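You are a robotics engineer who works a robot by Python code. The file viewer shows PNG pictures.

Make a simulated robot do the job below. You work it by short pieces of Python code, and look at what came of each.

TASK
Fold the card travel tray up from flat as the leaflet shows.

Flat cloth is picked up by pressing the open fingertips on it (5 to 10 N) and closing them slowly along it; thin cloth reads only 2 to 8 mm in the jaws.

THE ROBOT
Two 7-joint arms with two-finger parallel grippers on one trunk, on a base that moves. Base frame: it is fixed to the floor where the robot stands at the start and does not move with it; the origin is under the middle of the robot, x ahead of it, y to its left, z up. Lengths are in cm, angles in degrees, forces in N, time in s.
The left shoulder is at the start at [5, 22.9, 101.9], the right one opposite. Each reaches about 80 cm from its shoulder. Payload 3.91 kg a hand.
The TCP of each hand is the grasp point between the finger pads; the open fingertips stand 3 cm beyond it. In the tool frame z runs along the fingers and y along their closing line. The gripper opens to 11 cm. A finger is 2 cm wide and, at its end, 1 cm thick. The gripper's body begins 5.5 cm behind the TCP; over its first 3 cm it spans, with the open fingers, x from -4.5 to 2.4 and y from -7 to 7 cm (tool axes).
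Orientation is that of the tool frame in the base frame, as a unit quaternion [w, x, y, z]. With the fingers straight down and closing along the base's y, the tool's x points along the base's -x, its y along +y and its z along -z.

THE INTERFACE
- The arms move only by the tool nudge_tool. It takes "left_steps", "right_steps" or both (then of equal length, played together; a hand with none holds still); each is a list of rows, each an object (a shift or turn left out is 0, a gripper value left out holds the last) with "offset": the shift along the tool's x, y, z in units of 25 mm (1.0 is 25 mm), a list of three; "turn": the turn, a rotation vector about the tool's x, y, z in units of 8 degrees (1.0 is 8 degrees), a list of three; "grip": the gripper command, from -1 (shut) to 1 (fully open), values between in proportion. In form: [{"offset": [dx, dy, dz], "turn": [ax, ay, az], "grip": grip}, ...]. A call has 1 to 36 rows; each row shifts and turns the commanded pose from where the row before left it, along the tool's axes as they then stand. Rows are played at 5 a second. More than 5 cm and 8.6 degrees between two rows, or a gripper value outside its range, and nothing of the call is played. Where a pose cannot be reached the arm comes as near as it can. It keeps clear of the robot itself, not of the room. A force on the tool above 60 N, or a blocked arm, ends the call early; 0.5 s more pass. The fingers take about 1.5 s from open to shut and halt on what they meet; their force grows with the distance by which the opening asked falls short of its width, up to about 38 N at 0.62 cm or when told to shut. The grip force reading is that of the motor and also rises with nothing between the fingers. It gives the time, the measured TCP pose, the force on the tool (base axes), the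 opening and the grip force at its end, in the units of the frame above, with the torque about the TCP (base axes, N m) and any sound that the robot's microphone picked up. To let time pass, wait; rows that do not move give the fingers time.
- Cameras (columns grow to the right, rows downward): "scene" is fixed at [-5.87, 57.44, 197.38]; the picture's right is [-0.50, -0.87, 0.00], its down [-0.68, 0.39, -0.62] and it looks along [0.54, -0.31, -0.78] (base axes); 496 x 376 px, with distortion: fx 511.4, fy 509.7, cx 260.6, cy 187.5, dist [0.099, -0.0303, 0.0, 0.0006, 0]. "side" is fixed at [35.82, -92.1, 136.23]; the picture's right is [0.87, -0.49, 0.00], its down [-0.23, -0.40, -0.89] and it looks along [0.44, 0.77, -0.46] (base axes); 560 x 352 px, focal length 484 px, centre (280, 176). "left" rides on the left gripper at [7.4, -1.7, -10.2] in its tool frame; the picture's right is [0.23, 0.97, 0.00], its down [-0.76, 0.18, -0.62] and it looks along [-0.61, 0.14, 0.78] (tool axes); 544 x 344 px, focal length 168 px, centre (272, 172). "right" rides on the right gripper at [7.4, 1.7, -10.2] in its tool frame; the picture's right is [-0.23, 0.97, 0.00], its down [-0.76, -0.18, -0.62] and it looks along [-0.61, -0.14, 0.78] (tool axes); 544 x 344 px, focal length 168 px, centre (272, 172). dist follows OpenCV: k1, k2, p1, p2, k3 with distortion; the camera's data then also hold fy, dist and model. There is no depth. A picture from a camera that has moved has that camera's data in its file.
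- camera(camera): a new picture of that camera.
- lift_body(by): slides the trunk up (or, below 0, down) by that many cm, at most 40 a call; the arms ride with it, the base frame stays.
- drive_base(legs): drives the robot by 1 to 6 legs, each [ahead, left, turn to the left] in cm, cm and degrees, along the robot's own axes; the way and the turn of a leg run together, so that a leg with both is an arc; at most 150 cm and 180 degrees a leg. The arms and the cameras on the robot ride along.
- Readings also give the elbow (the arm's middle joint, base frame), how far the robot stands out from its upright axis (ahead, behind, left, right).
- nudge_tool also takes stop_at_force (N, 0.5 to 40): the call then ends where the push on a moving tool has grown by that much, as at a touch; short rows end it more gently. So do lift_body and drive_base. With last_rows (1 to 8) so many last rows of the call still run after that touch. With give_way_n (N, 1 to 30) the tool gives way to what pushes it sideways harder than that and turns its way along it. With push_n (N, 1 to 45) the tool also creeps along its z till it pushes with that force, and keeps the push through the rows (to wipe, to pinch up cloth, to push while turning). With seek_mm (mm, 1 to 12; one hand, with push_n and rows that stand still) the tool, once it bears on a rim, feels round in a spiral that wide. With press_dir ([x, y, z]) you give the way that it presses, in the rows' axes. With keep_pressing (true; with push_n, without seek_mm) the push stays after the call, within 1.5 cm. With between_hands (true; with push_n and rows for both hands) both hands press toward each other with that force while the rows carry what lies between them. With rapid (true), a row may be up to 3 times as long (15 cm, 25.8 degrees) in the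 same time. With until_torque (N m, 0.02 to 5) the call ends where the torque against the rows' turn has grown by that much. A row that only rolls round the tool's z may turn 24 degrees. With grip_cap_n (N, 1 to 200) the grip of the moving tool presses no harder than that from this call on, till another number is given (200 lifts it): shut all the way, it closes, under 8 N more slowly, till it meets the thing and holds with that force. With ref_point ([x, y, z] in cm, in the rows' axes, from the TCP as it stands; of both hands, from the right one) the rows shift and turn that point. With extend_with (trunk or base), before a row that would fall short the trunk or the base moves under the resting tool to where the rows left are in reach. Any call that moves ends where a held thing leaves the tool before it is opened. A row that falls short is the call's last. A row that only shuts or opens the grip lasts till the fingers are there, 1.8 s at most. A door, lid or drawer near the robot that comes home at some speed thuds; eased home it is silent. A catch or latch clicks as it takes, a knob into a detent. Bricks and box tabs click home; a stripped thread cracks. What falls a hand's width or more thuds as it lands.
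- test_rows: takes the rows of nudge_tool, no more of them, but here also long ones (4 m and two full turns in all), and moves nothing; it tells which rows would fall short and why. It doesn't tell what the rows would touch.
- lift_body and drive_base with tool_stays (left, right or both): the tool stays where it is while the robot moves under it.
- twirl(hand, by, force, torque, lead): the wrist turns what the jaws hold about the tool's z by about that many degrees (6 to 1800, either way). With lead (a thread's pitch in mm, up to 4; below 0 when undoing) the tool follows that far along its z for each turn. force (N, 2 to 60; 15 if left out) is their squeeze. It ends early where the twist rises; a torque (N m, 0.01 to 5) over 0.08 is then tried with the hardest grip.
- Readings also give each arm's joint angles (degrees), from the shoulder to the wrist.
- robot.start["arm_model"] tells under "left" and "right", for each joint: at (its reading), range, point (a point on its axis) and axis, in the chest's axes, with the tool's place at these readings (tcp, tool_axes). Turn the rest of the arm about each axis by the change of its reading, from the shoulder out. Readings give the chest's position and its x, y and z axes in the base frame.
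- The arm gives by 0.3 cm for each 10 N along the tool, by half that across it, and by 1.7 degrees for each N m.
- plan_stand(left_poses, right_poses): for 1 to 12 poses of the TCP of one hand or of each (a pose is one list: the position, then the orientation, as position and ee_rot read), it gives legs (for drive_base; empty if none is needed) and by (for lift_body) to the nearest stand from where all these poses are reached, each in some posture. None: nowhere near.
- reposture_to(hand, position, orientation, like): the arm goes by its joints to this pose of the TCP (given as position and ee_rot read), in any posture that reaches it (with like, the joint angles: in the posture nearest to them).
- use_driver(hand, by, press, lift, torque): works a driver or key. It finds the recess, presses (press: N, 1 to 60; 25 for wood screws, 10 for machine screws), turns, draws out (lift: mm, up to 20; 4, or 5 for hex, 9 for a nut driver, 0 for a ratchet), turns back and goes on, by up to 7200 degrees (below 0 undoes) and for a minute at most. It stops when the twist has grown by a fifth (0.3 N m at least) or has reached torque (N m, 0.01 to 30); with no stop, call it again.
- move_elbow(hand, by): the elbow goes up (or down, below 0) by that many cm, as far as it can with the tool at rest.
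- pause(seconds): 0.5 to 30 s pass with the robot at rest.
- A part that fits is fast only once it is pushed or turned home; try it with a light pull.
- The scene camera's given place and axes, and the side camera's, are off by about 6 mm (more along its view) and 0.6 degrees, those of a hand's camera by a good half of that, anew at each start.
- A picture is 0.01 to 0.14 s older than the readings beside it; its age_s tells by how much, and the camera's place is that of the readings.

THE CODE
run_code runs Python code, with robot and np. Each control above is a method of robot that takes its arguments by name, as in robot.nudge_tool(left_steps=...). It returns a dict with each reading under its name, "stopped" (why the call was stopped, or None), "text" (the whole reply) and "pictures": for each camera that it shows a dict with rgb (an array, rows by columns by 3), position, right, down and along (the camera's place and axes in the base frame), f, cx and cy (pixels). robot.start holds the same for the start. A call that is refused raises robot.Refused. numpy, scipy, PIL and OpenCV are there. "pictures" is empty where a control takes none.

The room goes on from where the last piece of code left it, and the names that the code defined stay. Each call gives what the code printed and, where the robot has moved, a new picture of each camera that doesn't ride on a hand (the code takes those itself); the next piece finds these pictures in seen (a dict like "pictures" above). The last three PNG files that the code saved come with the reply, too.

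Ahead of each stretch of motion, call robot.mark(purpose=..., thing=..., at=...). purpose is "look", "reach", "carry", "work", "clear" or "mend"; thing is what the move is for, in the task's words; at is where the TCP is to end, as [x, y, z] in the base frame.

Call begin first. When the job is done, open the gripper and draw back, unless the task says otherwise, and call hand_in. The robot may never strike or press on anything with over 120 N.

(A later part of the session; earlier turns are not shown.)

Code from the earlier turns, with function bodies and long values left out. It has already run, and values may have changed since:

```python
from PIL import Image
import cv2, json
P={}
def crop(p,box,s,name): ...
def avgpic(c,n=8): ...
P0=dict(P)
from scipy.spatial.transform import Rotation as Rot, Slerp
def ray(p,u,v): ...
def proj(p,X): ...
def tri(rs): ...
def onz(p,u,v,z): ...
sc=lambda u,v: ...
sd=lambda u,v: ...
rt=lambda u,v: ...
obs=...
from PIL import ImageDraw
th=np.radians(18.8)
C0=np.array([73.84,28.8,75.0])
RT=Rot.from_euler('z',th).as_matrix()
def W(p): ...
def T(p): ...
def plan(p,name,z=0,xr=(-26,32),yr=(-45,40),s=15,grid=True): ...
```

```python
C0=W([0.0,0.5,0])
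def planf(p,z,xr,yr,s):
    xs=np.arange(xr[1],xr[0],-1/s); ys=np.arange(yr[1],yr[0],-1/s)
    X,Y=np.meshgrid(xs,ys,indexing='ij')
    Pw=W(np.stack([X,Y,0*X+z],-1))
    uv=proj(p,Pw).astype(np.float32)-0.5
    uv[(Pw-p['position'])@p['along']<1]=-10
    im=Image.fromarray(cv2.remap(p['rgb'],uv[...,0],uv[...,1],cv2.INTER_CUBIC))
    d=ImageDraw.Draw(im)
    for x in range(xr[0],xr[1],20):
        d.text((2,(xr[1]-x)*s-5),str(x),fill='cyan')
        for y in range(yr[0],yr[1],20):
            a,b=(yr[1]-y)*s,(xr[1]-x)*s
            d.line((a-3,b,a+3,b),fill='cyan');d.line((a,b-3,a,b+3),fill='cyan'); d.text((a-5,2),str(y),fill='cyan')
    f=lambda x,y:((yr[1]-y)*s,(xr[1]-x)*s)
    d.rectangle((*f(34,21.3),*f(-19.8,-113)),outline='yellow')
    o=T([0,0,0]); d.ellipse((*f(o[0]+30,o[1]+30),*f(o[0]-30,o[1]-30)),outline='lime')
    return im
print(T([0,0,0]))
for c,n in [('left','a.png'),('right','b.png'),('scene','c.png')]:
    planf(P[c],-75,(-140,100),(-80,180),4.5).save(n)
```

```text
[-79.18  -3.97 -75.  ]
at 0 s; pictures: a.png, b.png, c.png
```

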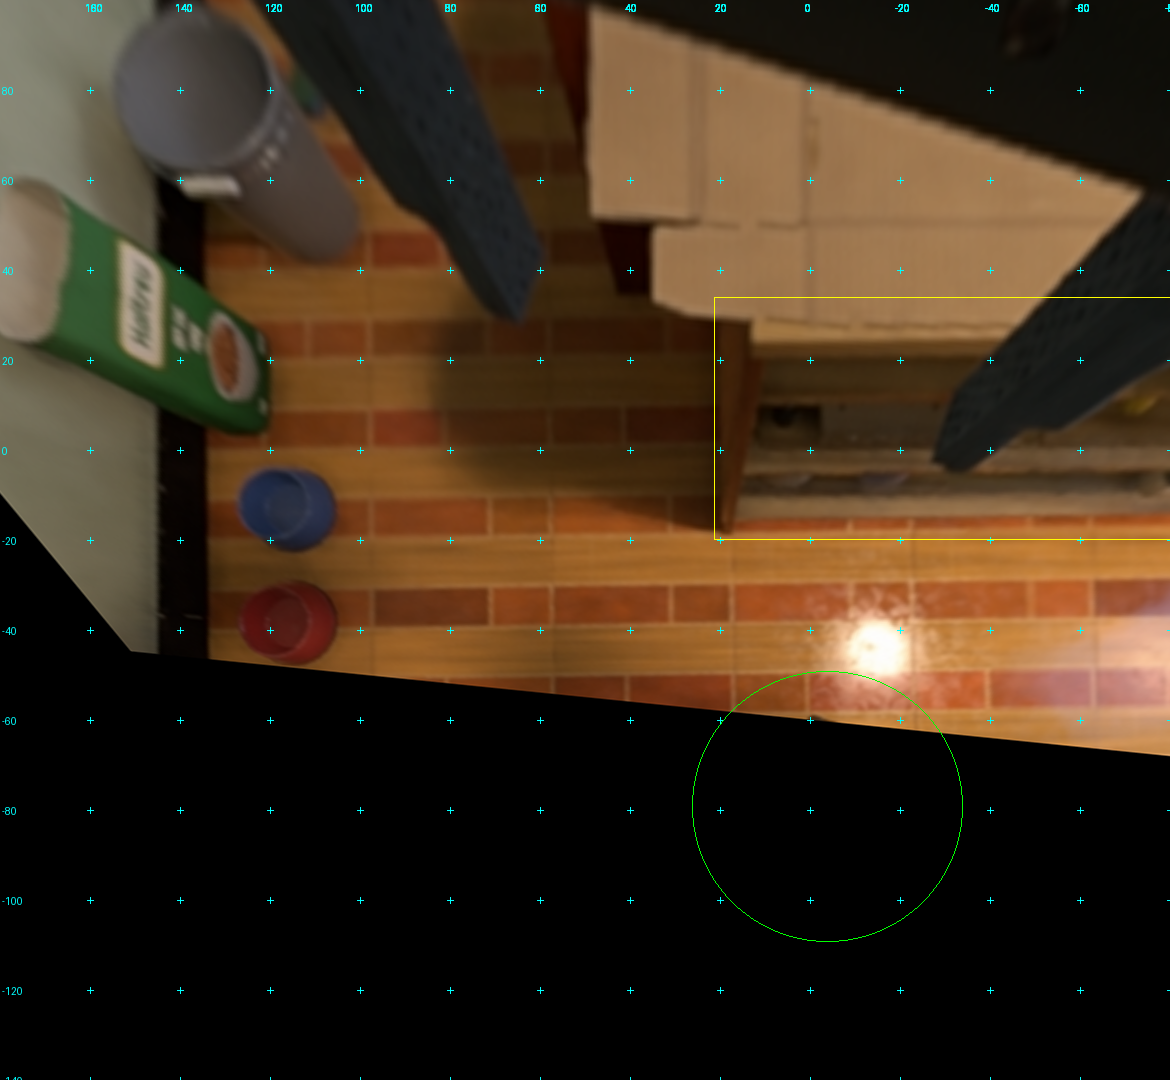

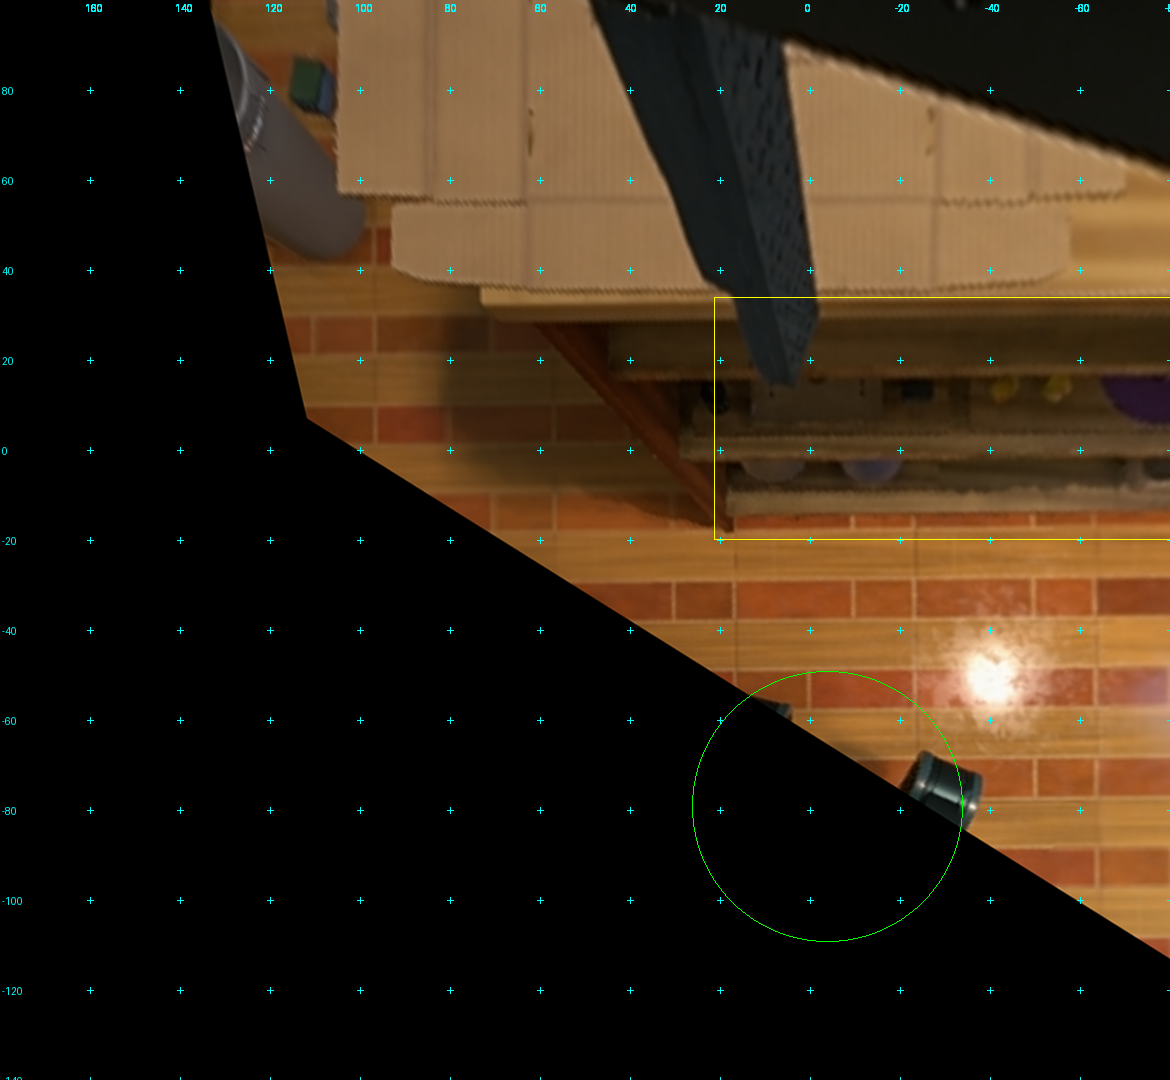

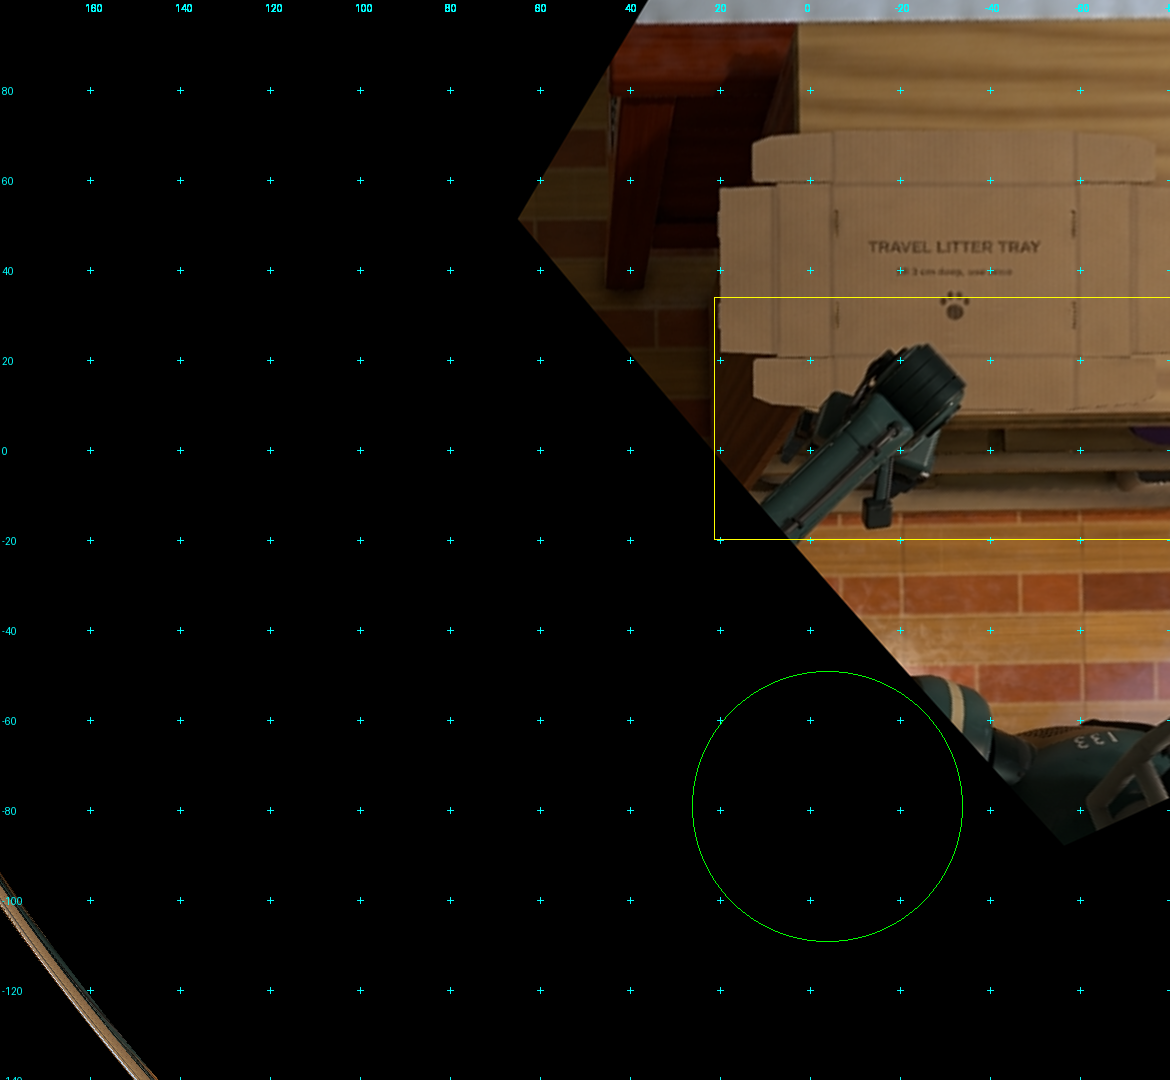

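```python
lf={'TL':dict(scene=(280+85/8,380/8),side=(320+318/5,95+52/5)),'BL':dict(scene=(280+283/8,1090/8),side=(320+24/5,95+685/5)),'BR':dict(scene=(280+998/8,682/8),side=(320+905/5,95+1292/5))}
for k,o in lf.items(): print(k,T(tri([ray(P[c],*uv) for c,uv in o.items()])[0]))
AM=robot.start['arm_model']
def rod(a,t):
    K=np.array([[0,-a[2],a[1]],[a[2],0,-a[0]],[-a[1],a[0],0]]); return np.eye(3)+np.sin(t)*K+(1-np.cos(t))*K@K
MM={h:dict(at=np.radians(m['at']),rg=np.radians(m['range']),pt=np.array(m['point']),ax=np.array([a/np.linalg.norm(a) for a in np.array(m['axis'])]),tcp=np.array(m['tcp']),R=Rot.from_matrix(np.array(m['tool_axes']).T).as_matrix()) for h,m in AM.items()}
def fk(h,q):
    m=MM[h];R=np.eye(3);t=np.zeros(3);pts=[];axs=[]
    for i in range(7):
        pts.append(R@m['pt'][i]+t);axs.append(R@m['ax'][i])
        Ri=rod(m['ax'][i],q[i]-m['at'][i]); t=t+R@(m['pt'][i]-Ri@m['pt'][i]); R=R@Ri
    return R@m['tcp']+t,R@m['R'],np.array(pts),np.array(axs)
def ik(h,p,R,q,it=40,cen=0.05):
    m=MM[h];q=q.copy();mid=m['rg'].mean(1);hw=(m['rg'][:,1]-m['rg'][:,0])/2
    for k in range(it):
        x,Rx,pts,axs=fk(h,q)
        e=np.r_[(p-x)/20,Rot.from_matrix(R@Rx.T).as_rotvec()]
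        n=np.linalg.norm(e)
        if n<2e-3 and k>3: break
        J=np.r_[np.cross(axs,x-pts).T/20,axs.T]
        s=(q-mid)/hw; w=np.maximum(1-s**8,0.03)
        Jw=J*w; Ji=Jw.T@np.linalg.inv(Jw@J.T+1e-3*np.eye(6))
        dq=Ji@(e*min(1,0.4/n))
        if k<it-8: dq+=(np.eye(7)-Ji@J)@(-cen*3*s**3)
        q=np.clip(q+dq,m['rg'][:,0],m['rg'][:,1])
    return q,n
def frame(z,x):
    z=np.array(z,float);z/=np.linalg.norm(z);x=np.array(x,float);x=x-z*(x@z);x/=np.linalg.norm(x)
    return np.c_[x,np.cross(z,x),z]
EX,EY,EZ=np.eye(3)
rx=lambda d:rod(EX,np.radians(d));ry=lambda d:rod(EY,np.radians(d));rz=lambda d:rod(EZ,np.radians(d))
def tochest(st,p,R):
    Rs=rz(st[2]); return Rs.T@(np.array(p,float)-[st[0],st[1],st[3]]),Rs.T@R
for h in MM:
    x,R,pts,axs=fk(h,np.zeros(7)); print(h,x,'\n',R,'\n',np.c_[pts,axs])
```

```text
TL [ 13.93 -53.37  26.43]
BL [ -0.84 -50.18  -0.05]
BR [ -9.32 -92.1   -0.51]
left [  5.    22.89 -80.  ] 
 [[-1. -0.  0.]
 [-0.  1. -0.]
 [-0. -0. -1.]] 
 [[  5.    16.46   0.     0.    -1.     0.  ]
 [  5.    22.9    0.     1.     0.    -0.  ]
 [  5.    22.9   -9.3    0.    -0.     1.  ]
 [  7.    22.9  -31.    -0.    -1.    -0.  ]
 [  4.99  22.89 -40.6   -0.    -0.     1.  ]
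 [  5.    22.89 -61.    -0.    -1.     0.  ]
 [  5.    22.89 -66.5   -0.     0.     1.  ]]
right [  5.   -22.9  -80.01] 
 [[-1. -0.  0.]
 [-0.  1. -0.]
 [-0. -0. -1.]] 
 [[  5.   -16.46   0.     0.    -1.     0.  ]
 [  5.   -22.9    0.    -1.     0.     0.  ]
 [  5.   -22.9   -9.3   -0.     0.    -1.  ]
 [  7.   -22.89 -31.     0.    -1.    -0.  ]
 [  5.   -22.9  -40.61   0.    -0.    -1.  ]
 [  5.   -22.89 -61.01   0.    -1.     0.  ]
 [  5.   -22.89 -66.51   0.    -0.    -1.  ]]
at 0 s; pictures: none, as the robot has not moved
```

```python
R0=np.diag([-1.,1,-1])
q4s=np.radians(np.linspace(8,144,400)); w4=np.array([np.array([2,0,-31])+rod(-EY,q)@np.array([-2,0,-30]) for q in q4s]); d4=np.linalg.norm(w4,axis=1)
import warnings; warnings.filterwarnings('ignore')
def aik(h,p,R,n=48):
    s=1 if h=='left' else -1
    S=np.array([5,22.9*s,0]); w=p-19*R[:,2]-S; d=np.linalg.norm(w)
    if d>d4[0] or d<d4[-1]: return None
    q4=np.interp(-d,-d4,q4s); R4=rod(-EY,q4); w0=np.array([2,0,-31])+R4@np.array([-2,0,-30])
    a=np.cross(w0,w); Ra=rod(a/np.linalg.norm(a),np.arctan2(np.linalg.norm(a),w0@w))
    Rs=Rot.from_rotvec(np.outer(np.linspace(0,2*np.pi,n,endpoint=False),w/d))*Rot.from_matrix(Ra)
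    e=Rs.as_euler('YXZ'); M=Rs.as_matrix()
    el=S+M@np.array([2,0,-31])
    f=Rot.from_matrix((M@R4).transpose(0,2,1)@R@R0).as_euler('ZYZ')
    wr=lambda a:(a+np.pi)%(2*np.pi)-np.pi
    Q=[]
    for e_ in (e,np.c_[e[:,0]+np.pi,np.pi-e[:,1],e[:,2]+np.pi]):
        for f_ in (f,np.c_[f[:,0]+np.pi,-f[:,1],f[:,2]+np.pi]):
            Q.append(wr(np.c_[-e_[:,0],s*e_[:,1],s*e_[:,2],q4+0*e[:,0],s*f_[:,0],-f_[:,1],s*f_[:,2]]))
    Q=np.degrees(np.vstack(Q)); rg=np.degrees(MM[h]['rg'])
    mg=np.minimum(Q-rg[:,0],rg[:,1]-Q).min(1)
    return Q,mg,np.tile(el,(4,1))
def best(h,st,p,R,sg=0):
    pc,Rc=tochest(st,p,R)
    r=aik(h,pc,Rc)
    if r is None: return -50,None
    Q,mg,el=r; s=1 if h=='left' else -1
    mg=np.where((el[:,1]*s>15),mg,-40)
    ew=el@rz(st[2]).T+[st[0],st[1],st[3]]
    mg=np.where((ew[:,2]<12)&(ew[:,0]>-28)&(ew[:,1]<38),-40,mg)
    if sg: mg=np.where(Q[:,5]*sg>0,mg,-40)
    wr=pc-19*Rc[:,2]
    if np.hypot(wr[0],wr[1])<24: return -30,None
    i=mg.argmax(); return mg[i],Q[i]
ops={}
ops['Lfar']=('left',[(np.array([11.85,27.8,0])+ry(-a)@[5,0,0],ry(-a)@frame(-EY,EX)) for a in (0,60,115)])
ops['Lfar2']=('left',[(np.array([11.85,27.8,0])+ry(-a)@[5,0,0],ry(-a)@frame(-EY,-EX)) for a in (0,60,115)])
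ops['Lnear']=('left',[(np.array([-11.85,27.8,0])+ry(a)@[-5,0,0],ry(a)@frame([0.5,-1,0],-EX)) for a in (0,60,115)])
ops['Rhold']=('right',[([0,0,3],frame([0.2,0,-1],EY))])
ops['Rhold2']=('right',[([0,0,3],frame([0.2,0,-1],-EX))])
ops['Lear']=('left',[([12,26,8],frame([0,-1,-1],EZ)),([3,18,8],frame([0,-1,-1],EZ)),([-10,26,8],frame([0,-1,-1],EZ))])
for sgn in (1,-1):
    ops['Lflap%d'%sgn]=('left',[([0,32,0],frame([0,-1,-0.3],sgn*EX)),([0,20,10],frame([0,-1,-0.5],sgn*EX)),([0,16,6],frame([0,0,-1],sgn*EX))])
    ops['Rflap%d'%sgn]=('right',[([-7,-32,3],frame([0.5,1,-0.7],sgn*EX)),([-2,-20,10],frame([0,1,-0.6],sgn*EX)),([0,-16,6],frame([0,0,-1],sgn*EX))])
ops['Rear']=('right',[([14,-26,7],frame([0.5,0.3,-1],-EX)),([-14,-26,7],frame([0.3,0.3,-1],-EX))])
ops['Lside']=('left',[([-12,3,6],frame([0,-0.3,-1],EY))])
for st in [(-46,5,0,25),(-46,10,-10,25),(-46,12,-15,22),(-46,12,-15,30),(-45,18,-20,25),(-45,18,-10,25)]:
    print(st)
    print({k:[int(best(h,st,p,R)[0]) for p,R in ps] for k,(h,ps) in ops.items()})
st=(-46,12,-15,25)
for k,(h,ps) in ops.items():
    for p,R in ps: print(k,*[(int(b[0]),None if b[1] is None else b[1].round()) for b in (best(h,st,p,R,1),best(h,st,p,R,-1))])
```

```text
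(-46, 5, 0, 25)
{'Lfar': [-50, -50, 28], 'Lfar2': [-50, -50, 28], 'Lnear': [24, 17, 40], 'Rhold': [39], 'Rhold2': [39], 'Lear': [43, 49, 22], 'Lflap1': [44, 44, 37], 'Rflap1': [40, 47, 36], 'Lflap-1': [30, 43, 37], 'Rflap-1': [40, 36, 36], 'Rear': [56, 5], 'Lside': [26]}
(-46, 10, -10, 25)
{'Lfar': [-50, 33, 40], 'Lfar2': [-50, 33, 42], 'Lnear': [16, 7, 28], 'Rhold': [39], 'Rhold2': [39], 'Lear': [49, 38, 11], 'Lflap1': [53, 33, 35], 'Rflap1': [54, 41, 33], 'Lflap-1': [35, 33, 35], 'Rflap-1': [40, 30, 33], 'Rear': [53, 18], 'Lside': [24]}
(-46, 12, -15, 22)
{'Lfar': [32, 41, 46], 'Lfar2': [25, 41, 48], 'Lnear': [8, 0, 21], 'Rhold': [37], 'Rhold2': [37], 'Lear': [51, 33, 7], 'Lflap1': [44, 27, 33], 'Rflap1': [48, 36, 34], 'Lflap-1': [38, 27, 33], 'Rflap-1': [37, 27, 34], 'Rear': [50, 24], 'Lside': [23]}
(-46, 12, -15, 30)
{'Lfar': [-50, 34, 40], 'Lfar2': [-50, 34, 43], 'Lnear': [23, 9, 28], 'Rhold': [37], 'Rhold2': [37], 'Lear': [56, 36, 9], 'Lflap1': [55, 31, 36], 'Rflap1': [53, 38, 36], 'Lflap-1': [39, 31, 36], 'Rflap-1': [41, 29, 36], 'Rear': [49, 25], 'Lside': [24]}
(-45, 18, -20, 25)
{'Lfar': [43, 51, 51], 'Lfar2': [33, 51, 57], 'Lnear': [8, -50, 15], 'Rhold': [41], 'Rhold2': [41], 'Lear': [50, 29, 0], 'Lflap1': [37, 22, 35], 'Rflap1': [40, 27, 35], 'Lflap-1': [37, 22, 35], 'Rflap-1': [30, 20, 35], 'Rear': [29, 35], 'Lside': [28]}
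(-45, 18, -10, 25)
{'Lfar': [35, 47, 50], 'Lfar2': [30, 47, 55], 'Lnear': [10, -50, 21], 'Rhold': [39], 'Rhold2': [39], 'Lear': [54, 38, 7], 'Lflap1': [44, 30, 36], 'Rflap1': [42, 30, 32], 'Lflap-1': [43, 30, 36], 'Rflap-1': [31, 24, 32], 'Rear': [52, 28], 'Lside': [33]}
Lfar (28, array([ 60.,  44., -85.,  34.,   3.,  86., -27.])) (16, array([  72.,   42., -122.,   34., -148.,  -89.,  145.]))
Lfar (39, array([ 60.,  56., -82.,  57.,   1.,  76., -83.])) (29, array([ 34.,  40., -14.,  57., 131., -86., 120.]))
Lfar (43, array([  30.,   57.,  -36.,   73.,  -24.,   71., -125.])) (32, array([ 21.,  41.,  -5.,  73., 129., -82.,  70.]))
Lfar2 (25, array([  69.,   43., -113.,   34.,   25.,   88.,  147.])) (24, array([ 46.,  37., -33.,  34., 140., -90., -14.]))
Lfar2 (39, array([ 60.,  56., -82.,  57.,   1.,  76.,  97.])) (29, array([ 34.,  40., -14.,  57., 131., -86., -60.]))
Lfar2 (46, array([ 52.,  65., -74.,  73.,  -1.,  69.,  41.])) (32, array([  21.,   41.,   -5.,   73.,  129.,  -82., -110.]))
Lnear (14, array([154.,  88., 130., 130.,  54.,  55.,  70.])) (14, array([-46.,   2.,  31., 130., 114., -70.,  -1.]))
Lnear (3, array([-23.,   8.,  41., 140., -88.,  97., -89.])) (3, array([-23.,   8.,  41., 140.,  92., -97.,  91.]))
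Lnear (23, array([-13.,  41.,  20., 120., -68.,  90., -39.])) (23, array([-13.,  41.,  20., 120., 112., -90., 141.]))
Rhold (38, array([  94.,   15., -100.,   93.,  -97.,   75.,  -26.])) (21, array([ 77.,  15., -80.,  93.,  68., -91., 150.]))
Rhold2 (38, array([  94.,   15., -100.,   93.,  -97.,   75., -116.])) (38, array([  94.,   15., -100.,   93.,   83.,  -75.,   64.]))
Lear (53, array([ 88.,  64., -94.,  85., -49.,  62., -67.])) (44, array([ 66.,  62., -63.,  85., 117., -70., 119.]))
Lear (34, array([ 38.,  52., -29., 110., -87.,  77., -36.])) (34, array([ 92.,  66., -99., 110., 119., -47., 135.]))
Lear (7, array([  2.,  34.,  21., 136., -91., 106., -35.])) (7, array([   2.,   34.,   21.,  136.,   89., -106.,  145.]))
Lflap1 (48, array([ -7.,  68.,  -9.,  96., -36.,  63.,  -7.])) (8, array([   2.,   26.,   26.,   96.,   99., -102., -164.]))
Lflap1 (28, array([ 16.,  40.,   1., 115., -83.,  81.,  46.])) (28, array([  16.,   40.,    1.,  115.,   97.,  -81., -134.]))
Lflap1 (34, array([ 102.,   41., -105.,  108.,  -83.,   81.,   80.])) (34, array([ 102.,   41., -105.,  108.,   97.,  -81., -100.]))
Rflap1 (51, array([ 78.,  70., -96.,  79., -29.,  63., -19.])) (11, array([ 78.,  70., -96.,  79., 151., -63., 161.]))
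Rflap1 (36, array([  96.,   48., -110.,   72.,  -20.,   77.,   -8.])) (8, array([  51.,   32.,  -23.,   72.,  104., -106., -163.]))
Rflap1 (35, array([ 104.,   31., -111.,   86.,  -77.,   77.,   37.])) (29, array([  99.,   32., -103.,   86.,   98.,  -83., -142.]))
Lflap-1 (23, array([  75.,   83., -110.,   96.,   -3.,   56.,  149.])) (39, array([ -7.,  52.,   7.,  96., 125., -76.,   6.]))
Lflap-1 (28, array([  16.,   40.,    1.,  115.,  -83.,   81., -134.])) (28, array([ 16.,  40.,   1., 115.,  97., -81.,  46.]))
Lflap-1 (34, array([ 102.,   41., -105.,  108.,  -83.,   81., -100.])) (34, array([ 102.,   41., -105.,  108.,   97.,  -81.,   80.]))
Rflap-1 (18, array([ 101.,   66., -129.,   79.,  -12.,   59.,  150.])) (39, array([ 36.,  61., -34.,  79., 123., -76.,  -4.]))
Rflap-1 (9, array([ 106.,   43., -130.,   72.,   -6.,   75.,  163.])) (28, array([ 70.,  47., -67.,  72., 133., -87.,   7.]))
Rflap-1 (29, array([  99.,   32., -103.,   86.,  -82.,   83., -142.])) (35, array([ 104.,   31., -111.,   86.,  103.,  -77.,   37.]))
Rear (8, array([106., -14., 133.,  53.,  84.,  65., 130.])) (50, array([ 90.,  31., -94.,  53., 106., -60.,   6.]))
Rear (19, array([  39.,   71.,  -33.,  120.,  -91.,   82., -153.])) (24, array([ 112.,   78., -116.,  120.,  101.,  -63.,   26.]))
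Lside (11, array([ 102.,   26., -103.,  121.,  -91.,   62., -160.])) (23, array([ 73.,  26., -75., 121.,  76., -88.,  16.]))
at 0 s; pictures: none, as the robot has not moved
```

```python
import itertools,time
def nearposes(b): return [(np.array([-11.85,27.5,0])+ry(a)@[-5.5,0,0],ry(a)@frame([np.cos(np.radians(b)),-np.sin(np.radians(b)),0],-EX)) for a in (0,40,80,115)]
res=[];t0=time.time()
for x,y,hd,z in itertools.product((-52,-48,-44),(8,14,20),(-25,-15,-5),(18,24,30)):
    st=(x,y,hd,z)
    wh=np.array([[19,yy,0] for yy in (-28,-15,15,28)])@rz(hd).T+[x,y,0]
    if ((wh[:,0]>-22)&(wh[:,1]<24)).any(): continue
    far=best('left',st,*ops['Lfar2'][1][0],-1)[0]
    if far<0: continue
    near={b:int(min(best('left',st,p,R,-1)[0] for p,R in nearposes(b))) for b in (45,70,90)}
    oth={k:int(min(best(ops[k][0],st,p,R,sg)[0] for p,R in ops[k][1])) for k,sg in (('Lfar',-1),('Lear',-1),('Lflap-1',-1),('Rflap1',1),('Rhold',1),('Lside',-1))}
    res.append((min(far,max(near.values())),st,int(far),near,oth))
res.sort(key=lambda r:-r[0])
for r in res[:14]: print(r[1:])
print(time.time()-t0)
```

```text
((-48, 20, -25, 30), 28, {45: -50, 70: 7, 90: 21}, {'Lfar': 23, 'Lear': 5, 'Lflap-1': 28, 'Rflap1': -50, 'Rhold': 32, 'Lside': 32})
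((-48, 14, -25, 30), 20, {45: -50, 70: 12, 90: 24}, {'Lfar': 20, 'Lear': 7, 'Lflap-1': 28, 'Rflap1': 26, 'Rhold': 25, 'Lside': 21})
((-44, 20, -15, 30), 31, {45: -50, 70: 6, 90: 19}, {'Lfar': 21, 'Lear': 4, 'Lflap-1': 27, 'Rflap1': 28, 'Rhold': 42, 'Lside': 34})
((-48, 8, -25, 24), 18, {45: -50, 70: 10, 90: 23}, {'Lfar': 18, 'Lear': 9, 'Lflap-1': 27, 'Rflap1': 30, 'Rhold': 16, 'Lside': 11})
((-48, 14, -15, 24), 23, {45: -50, 70: 5, 90: 18}, {'Lfar': 17, 'Lear': 10, 'Lflap-1': 32, 'Rflap1': 32, 'Rhold': 39, 'Lside': 29})
((-52, 20, -25, 24), 25, {45: -50, 70: 3, 90: 17}, {'Lfar': 22, 'Lear': 10, 'Lflap-1': 33, 'Rflap1': -50, 'Rhold': 26, 'Lside': 37})
((-48, 8, -15, 18), 20, {45: -50, 70: 5, 90: 17}, {'Lfar': 18, 'Lear': 14, 'Lflap-1': 30, 'Rflap1': 33, 'Rhold': 30, 'Lside': 21})
((-44, 14, -5, 24), 26, {45: -50, 70: 3, 90: 17}, {'Lfar': 16, 'Lear': 9, 'Lflap-1': 31, 'Rflap1': 31, 'Rhold': 34, 'Lside': 32})
((-44, 20, -25, 30), 33, {45: -50, 70: 4, 90: 17}, {'Lfar': 21, 'Lear': -50, 'Lflap-1': 19, 'Rflap1': 21, 'Rhold': 38, 'Lside': 27})
((-48, 14, -25, 24), 26, {45: -50, 70: 3, 90: 16}, {'Lfar': 16, 'Lear': 4, 'Lflap-1': 25, 'Rflap1': 25, 'Rhold': 25, 'Lside': 20})
((-48, 8, -25, 18), 21, {45: -50, 70: 4, 90: 15}, {'Lfar': 14, 'Lear': 9, 'Lflap-1': 26, 'Rflap1': 29, 'Rhold': 16, 'Lside': 13})
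((-48, 20, -15, 24), 29, {45: -50, 70: 1, 90: 15}, {'Lfar': 21, 'Lear': 9, 'Lflap-1': 32, 'Rflap1': 21, 'Rhold': 41, 'Lside': 36})
((-44, 8, -5, 18), 22, {45: -50, 70: 3, 90: 15}, {'Lfar': 17, 'Lear': 12, 'Lflap-1': 32, 'Rflap1': 29, 'Rhold': 39, 'Lside': 23})
((-52, 14, -25, 18), 23, {45: -50, 70: 1, 90: 14}, {'Lfar': 17, 'Lear': 12, 'Lflap-1': 30, 'Rflap1': -50, 'Rhold': 19, 'Lside': 28})
0.3483879566192627
at 0 s; pictures: none, as the robot has not moved
```

```python
S={'r':robot.start}
def q2R(q): return Rot.from_quat([q[1],q[2],q[3],q[0]]).as_matrix()
def R2q(R):
    x,y,z,w=Rot.from_matrix(R).as_quat(); return [w,x,y,z]
def cur(h):
    r=S['r']; return T(r[h+'_position']),RT.T@q2R(r[h+'_ee_rot'])
def stand():
    r=S['r'];x,y,hd=r['robot x, y, heading'];p=T([x,y,r['chest position'][2]]); return (p[0],p[1],hd-np.degrees(th),p[2])
def ang(A,B): return np.degrees(Rot.from_matrix(A.T@B).magnitude())
def rows(start,poses):
    p,R=start[:2];out=[]
    for w in poses:
        d={'offset':(R.T@(np.array(w[0],float)-p)/2.5).tolist(),'turn':(np.degrees(Rot.from_matrix(R.T@w[1]).as_rotvec())/8).tolist()}
        if len(w)>2 and w[2] is not None: d['grip']=float(np.clip(w[2]/5.5-1,-1,1))
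        out.append(d);p,R=np.array(w[0],float),w[1]
    return out
def slerp(A,B,t): return A@Rot.from_rotvec(t*Rot.from_matrix(A.T@B).as_rotvec()).as_matrix()
def path(start,wps,v=3.5,w=8.0,n=None):
    # wps: (p,R[,opening[,v]]); even timing along the polyline
    pts=[(np.array(start[0],float),start[1],None)]+[(np.array(a[0],float),a[1],a[2] if len(a)>2 else None) for a in wps]
    vs=[a[3] if len(a)>3 else v for a in wps]
    dur=[max(np.linalg.norm(b[0]-a[0])/vv,ang(a[1],b[1])/w,1e-3) for a,b,vv in zip(pts,pts[1:],vs)]
    cum=np.r_[0,np.cumsum(dur)];N=n or int(np.ceil(cum[-1]));out=[]
    for t in np.linspace(0,cum[-1],N+1)[1:]:
        i=min(np.searchsorted(cum,t-1e-9)-1,len(dur)-1);s=(t-cum[i])/dur[i];a,b=pts[i],pts[i+1]
        g=b[2] if (a[2] is None or b[2] is None) else a[2]+s*(b[2]-a[2])
        out.append((a[0]+s*(b[0]-a[0]),slerp(a[1],b[1],s),g))
    return out
def show(r=None):
    r=r or S['r']
    print('t',r['clock'],'stopped:',r['stopped'],'stand',np.array(stand()))
    for h in ('left','right'):
        p,R=cur(h)
        print(h,'p',p,'z',R[:,2],'x',R[:,0],'F',RT.T@np.array(r[h+'_ft_force']),'M',RT.T@np.array(r[h+'_ft_torque']),'open',r[h+'_opening'],r[h+'_grasp_force'],'\n   q',r[h+'_joint angles'],'elbow',T(r[h+'_elbow']))
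    for l in r['text'].split('\n'):
        if not l.startswith(('clock','left_p','left_e','left_ft_force:','left_ft_torque:','left_o','left_g','left_j','right_p','right_e','right_ft_force:','right_ft_torque:','right_o','right_g','right_j','trunk t','robot x','stands out','chest')): print('  >',l)
def go(L=None,R=None,sL=None,sR=None,quiet=False,**kw):
    a={}
    if L: a['left_steps']=rows(sL or cur('left'),L)
    if R: a['right_steps']=rows(sR or cur('right'),R)
    if L and R:
        n=max(len(L),len(R))
        for k in a: a[k]+=[{'offset':[0,0,0]}]*(n-len(a[k]))
    S['r']=robot.nudge_tool(**a,**kw)
    if not quiet: show()
    return S['r']
def test(L=None,R=None):
    a={}
    if L: a['left_steps']=rows(cur('left'),L)
    if R: a['right_steps']=rows(cur('right'),R)
    if L and R:
        n=max(len(L),len(R))
        for k in a: a[k]+=[{'offset':[0,0,0]}]*(n-len(a[k]))
    r=robot.test_rows(**a);print(r['text']);return r
def mark(purpose,thing,p): robot.mark(purpose=purpose,thing=thing,at=[round(float(v),1) for v in W(p)])
def virt(st,ps):
    s0=stand();out=[]
    for w in ps:
        pc,Rc=tochest(st,w[0],w[1]);out.append((rz(s0[2])@pc+[s0[0],s0[1],s0[3]],rz(s0[2])@Rc))
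    return out
def wallpose(sg,a,r=5.2,y=27.8,xh=11.85,z0=0):
    return np.array([sg*xh,y,z0])+ry(-sg*a)@[sg*r,0,0],ry(-sg*a)@frame(-EY,sg*EX)
seqL=[wallpose(-1,0,y=34)]+[wallpose(-1,a) for a in (0,20,40,60,80,100,120,90)]+[wallpose(-1,90,y=34),([12,38,6],wallpose(1,30)[1]),wallpose(1,0,y=34)]+[wallpose(1,a) for a in (0,20,40,60,80,100,120,90)]
for st in [(-47,13,-14,26.9),(-46,14,-17,26.9),(-47,13,-14,23)]:
    print(st); test(virt(st,seqL),virt(st,[([0,0,3],frame([0.2,0,-1],-EX))]))
```

```text
(-47, 13, -14, 26.9)
left hand would fall short: row 12, 13 (row 12: the arm is stretched; short by 2.6 cm and 9.0 degrees; another posture of the arm reaches the last pose; with extend_with the robot looks for a place from which the rows are in reach)
(-46, 14, -17, 26.9)
every row is in reach
(-47, 13, -14, 23)
every row is in reach
at 0 s; pictures: scene, side
```

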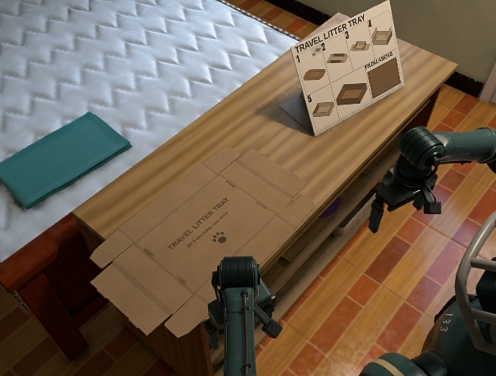

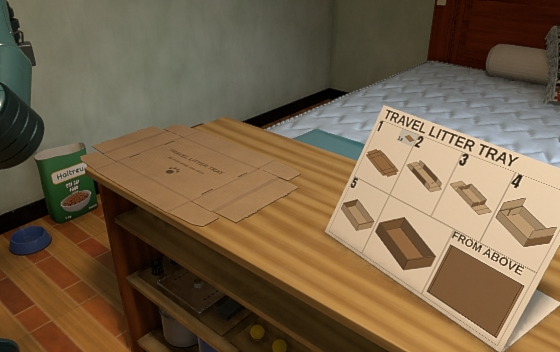

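```python
st=(-45.5,14,-17,26.9)
seqL2=seqL+[([12,29,8],frame([0,-1,-0.7],EZ)),([4,18,8],frame([0,-1,-1],EZ)),([-8,32,12],frame([0,-1,-1],EZ)),([-10,27,8],frame([0,-1,-1],EZ)),([0,18,8],frame([0,-1,-1],EZ)),([-12,3,14],frame([0,-0.3,-1],EY)),([-12,3,6],frame([0,-0.3,-1],EY)),([0,36,15],frame([0,-1,-1],-EX))]+ops['Lflap-1'][1]
seqR=[([0,0,3],frame([0.2,0,-1],-EX)),([-14,-26,7],frame([0.,0.3,-1],-EX)),([14,-26,7],frame([0.5,0.3,-1],-EX)),([0,-26,15],frame([0.3,0.3,-1],EY))]+ops['Rflap1'][1]
test(L=virt(st,seqL2));test(R=virt(st,seqR))
for p,R in seqR: print(best('right',st,p,R,1))
```

```text
left hand would fall short: row 26, 27, 28 (row 26: joint 2, 5 at its end (1 is at the shoulder); short by 15.0 cm and 133.0 degrees; another posture of the arm reaches the last pose; with extend_with the robot looks for a place from which the rows are in reach)
right hand would fall short: row 3 (row 3: joint 7 at its end (1 is at the shoulder); short by 3.9 cm and 3.0 degrees; another posture of the arm reaches the last pose; with extend_with the robot looks for a place from which the rows are in reach)
(np.float64(38.6664195166001), array([  91.67,   15.67, -101.53,   92.75,  -99.09,   73.37, -117.74]))
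(np.float64(13.31930760502604), array([  56.35,   63.43,  -50.79,  105.55,  -85.96,   95.96, -158.68]))
(np.float64(10.83511157512268), array([102.09, -12.16, 132.87,  47.12,  84.11,  64.57, 130.66]))
(np.float64(42.88377159062064), array([102.62,  51.55, -98.63,  84.53, -70.7 ,  72.12, -78.47]))
(np.float64(49.07697307967757), array([ 75.59,  65.27, -95.33,  72.25, -27.51,  65.92, -23.43]))
(np.float64(35.127983335232116), array([  92.5 ,   44.85, -109.06,   66.24,  -20.73,   79.87,  -11.55]))
(np.float64(35.625660402171206), array([ 101.81,   30.04, -111.37,   84.3 ,  -77.97,   75.97,   33.86]))
at 0 s; pictures: scene, side
```

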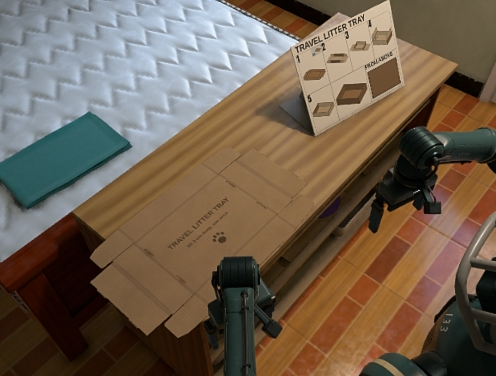

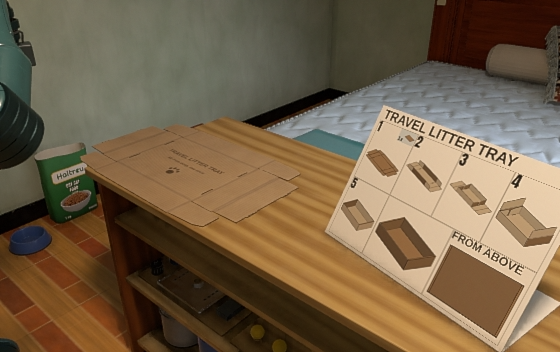

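```python
st=(-45.5,14,-17,26.9)
s0=stand();dt=st[2]-s0[2]
d=rz(-(s0[2]+dt/2))@np.array([st[0]-s0[0],st[1]-s0[1],0]);print(s0,d,dt)
pr=rz(st[2])@tochest(s0,*cur('right'))[0]+[st[0],st[1],st[3]]
mark('reach','card travel tray',pr)
S['r']=robot.drive_base(legs=[[float(d[0]),float(d[1]),float(dt)]]);show()
for c in P: P[c]=avgpic(c,4)
P1=dict(P); S1=S['r']
crop(P['left'],None,2.5,'a.png');crop(P['right'],None,2.5,'b.png')
```

```text
(np.float64(-79.47791387754246), np.float64(-4.278585141814743), np.float64(-18.900000000000002), np.float64(26.889999999999997)) [26.69 27.86  0.  ] 1.9000000000000021
t 7.2 stopped: stopped in leg 1: the robot was blocked (the scanner: something stands in the base's way); the commanded pose is now the measured one stand [-47.94  12.67 -17.3   26.94]
left p [-5.53 39.59 26.91] z [ 0.  0. -1.] x [-0.96  0.3   0.  ] F [-0.47  0.16 -1.1 ] M [0. 0. 0.] open 11.02 0.0 
   q [4.5, 115.6, 16.2, 113.3, 122.0, -97.4, 28.1] elbow [-27.39  59.32  40.95]
right p [-14.79   1.36  34.65] z [ 0.  0. -1.] x [-0.96  0.3  -0.  ] F [ 0.35  0.09 -0.3 ] M [0.   0.01 0.  ] open 11.02 0.1 
   q [114.0, 12.7, -67.8, 90.4, -63.8, 115.2, -91.5] elbow [-25.22 -23.68  40.25]
  > stops so far: 1
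  > stopped in leg 1: the robot was blocked (the scanner: something stands in the base's way); the commanded pose is now the measured one
at 7 s; pictures: scene, side, a.png, b.png
```

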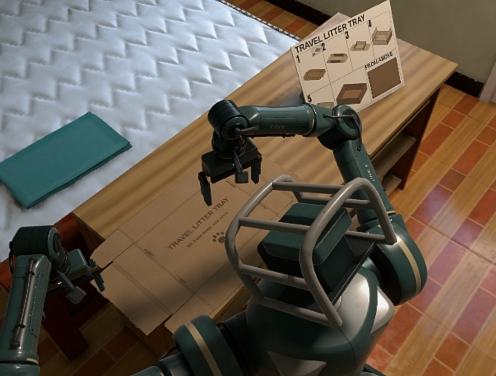

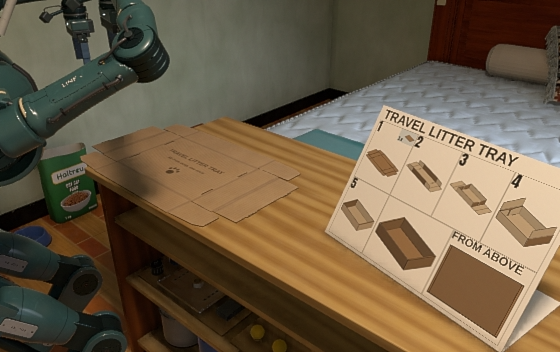

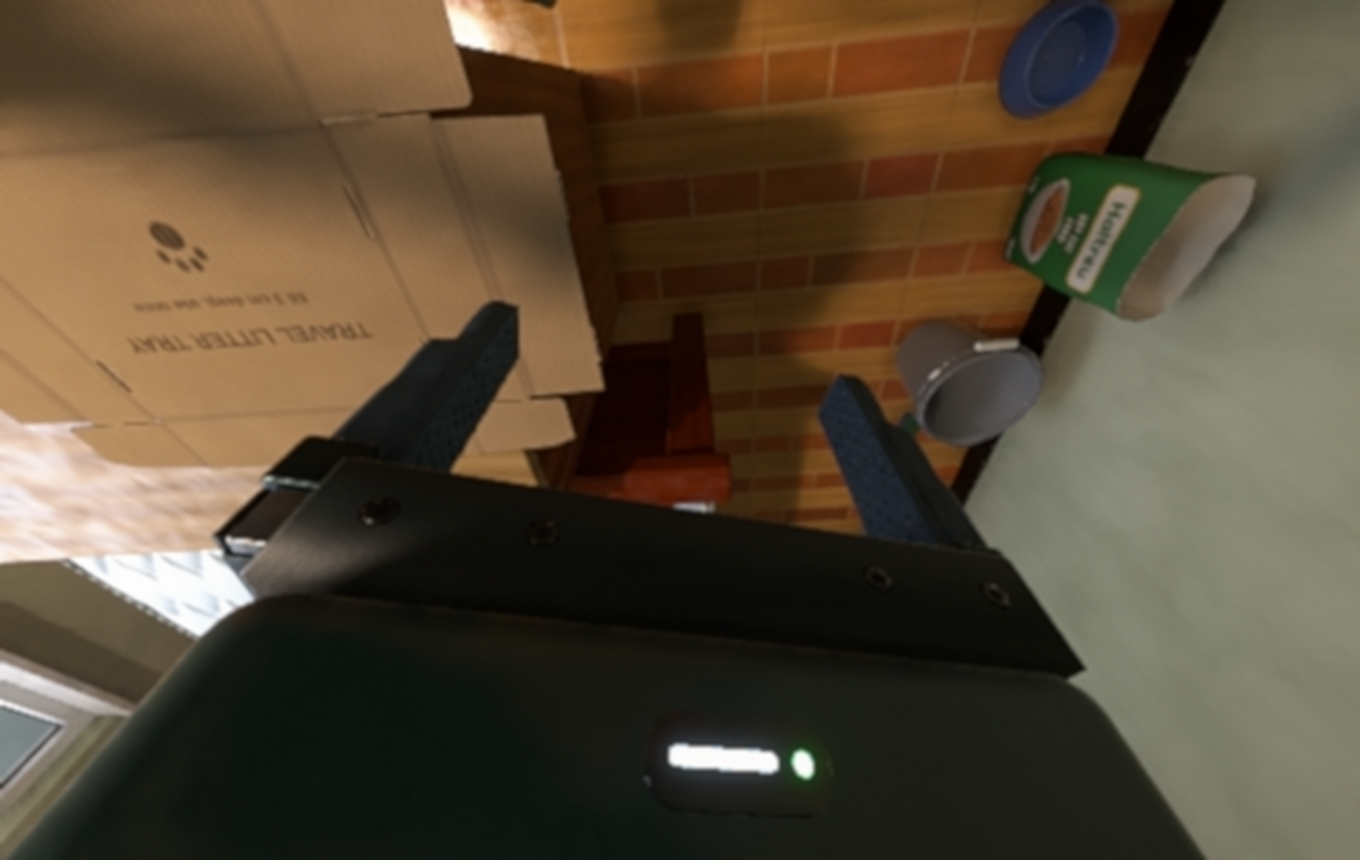

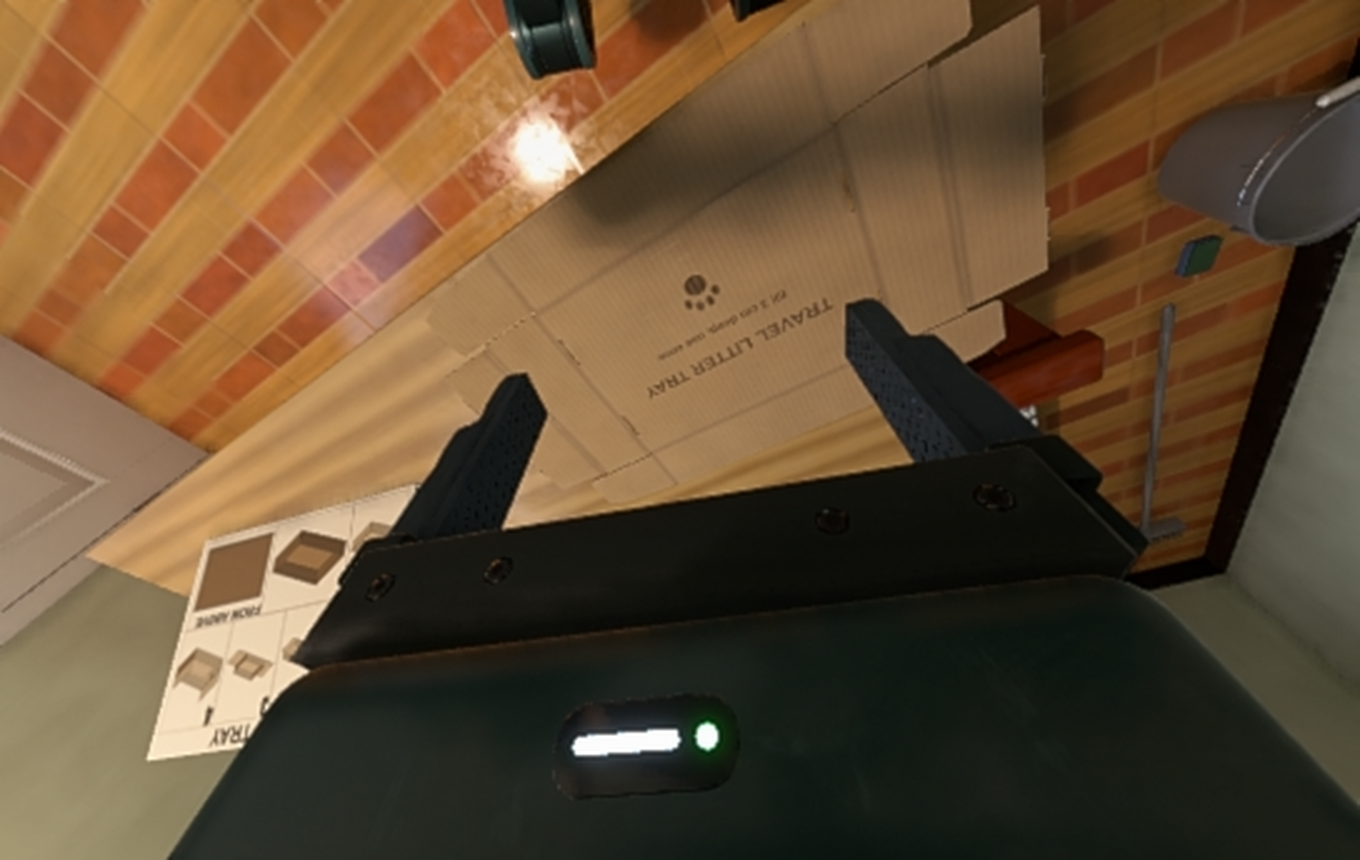

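```python
plan(P['left'],'a.png',xr=(-24,24),yr=(-36,36),s=20);plan(P['right'],'b.png',xr=(-24,24),yr=(-36,36),s=20);plan(P0['scene'],'c.png',xr=(-24,24),yr=(-36,36),s=20)
test(L=seqL)
```

```text
left hand would fall short: row 12, 13 (row 12: the arm is stretched; short by 3.3 cm and 11.0 degrees; another posture of the arm reaches the last pose; with extend_with the robot looks for a place from which the rows are in reach)
at 7 s; pictures: scene, side, a.png, b.png, c.png
```

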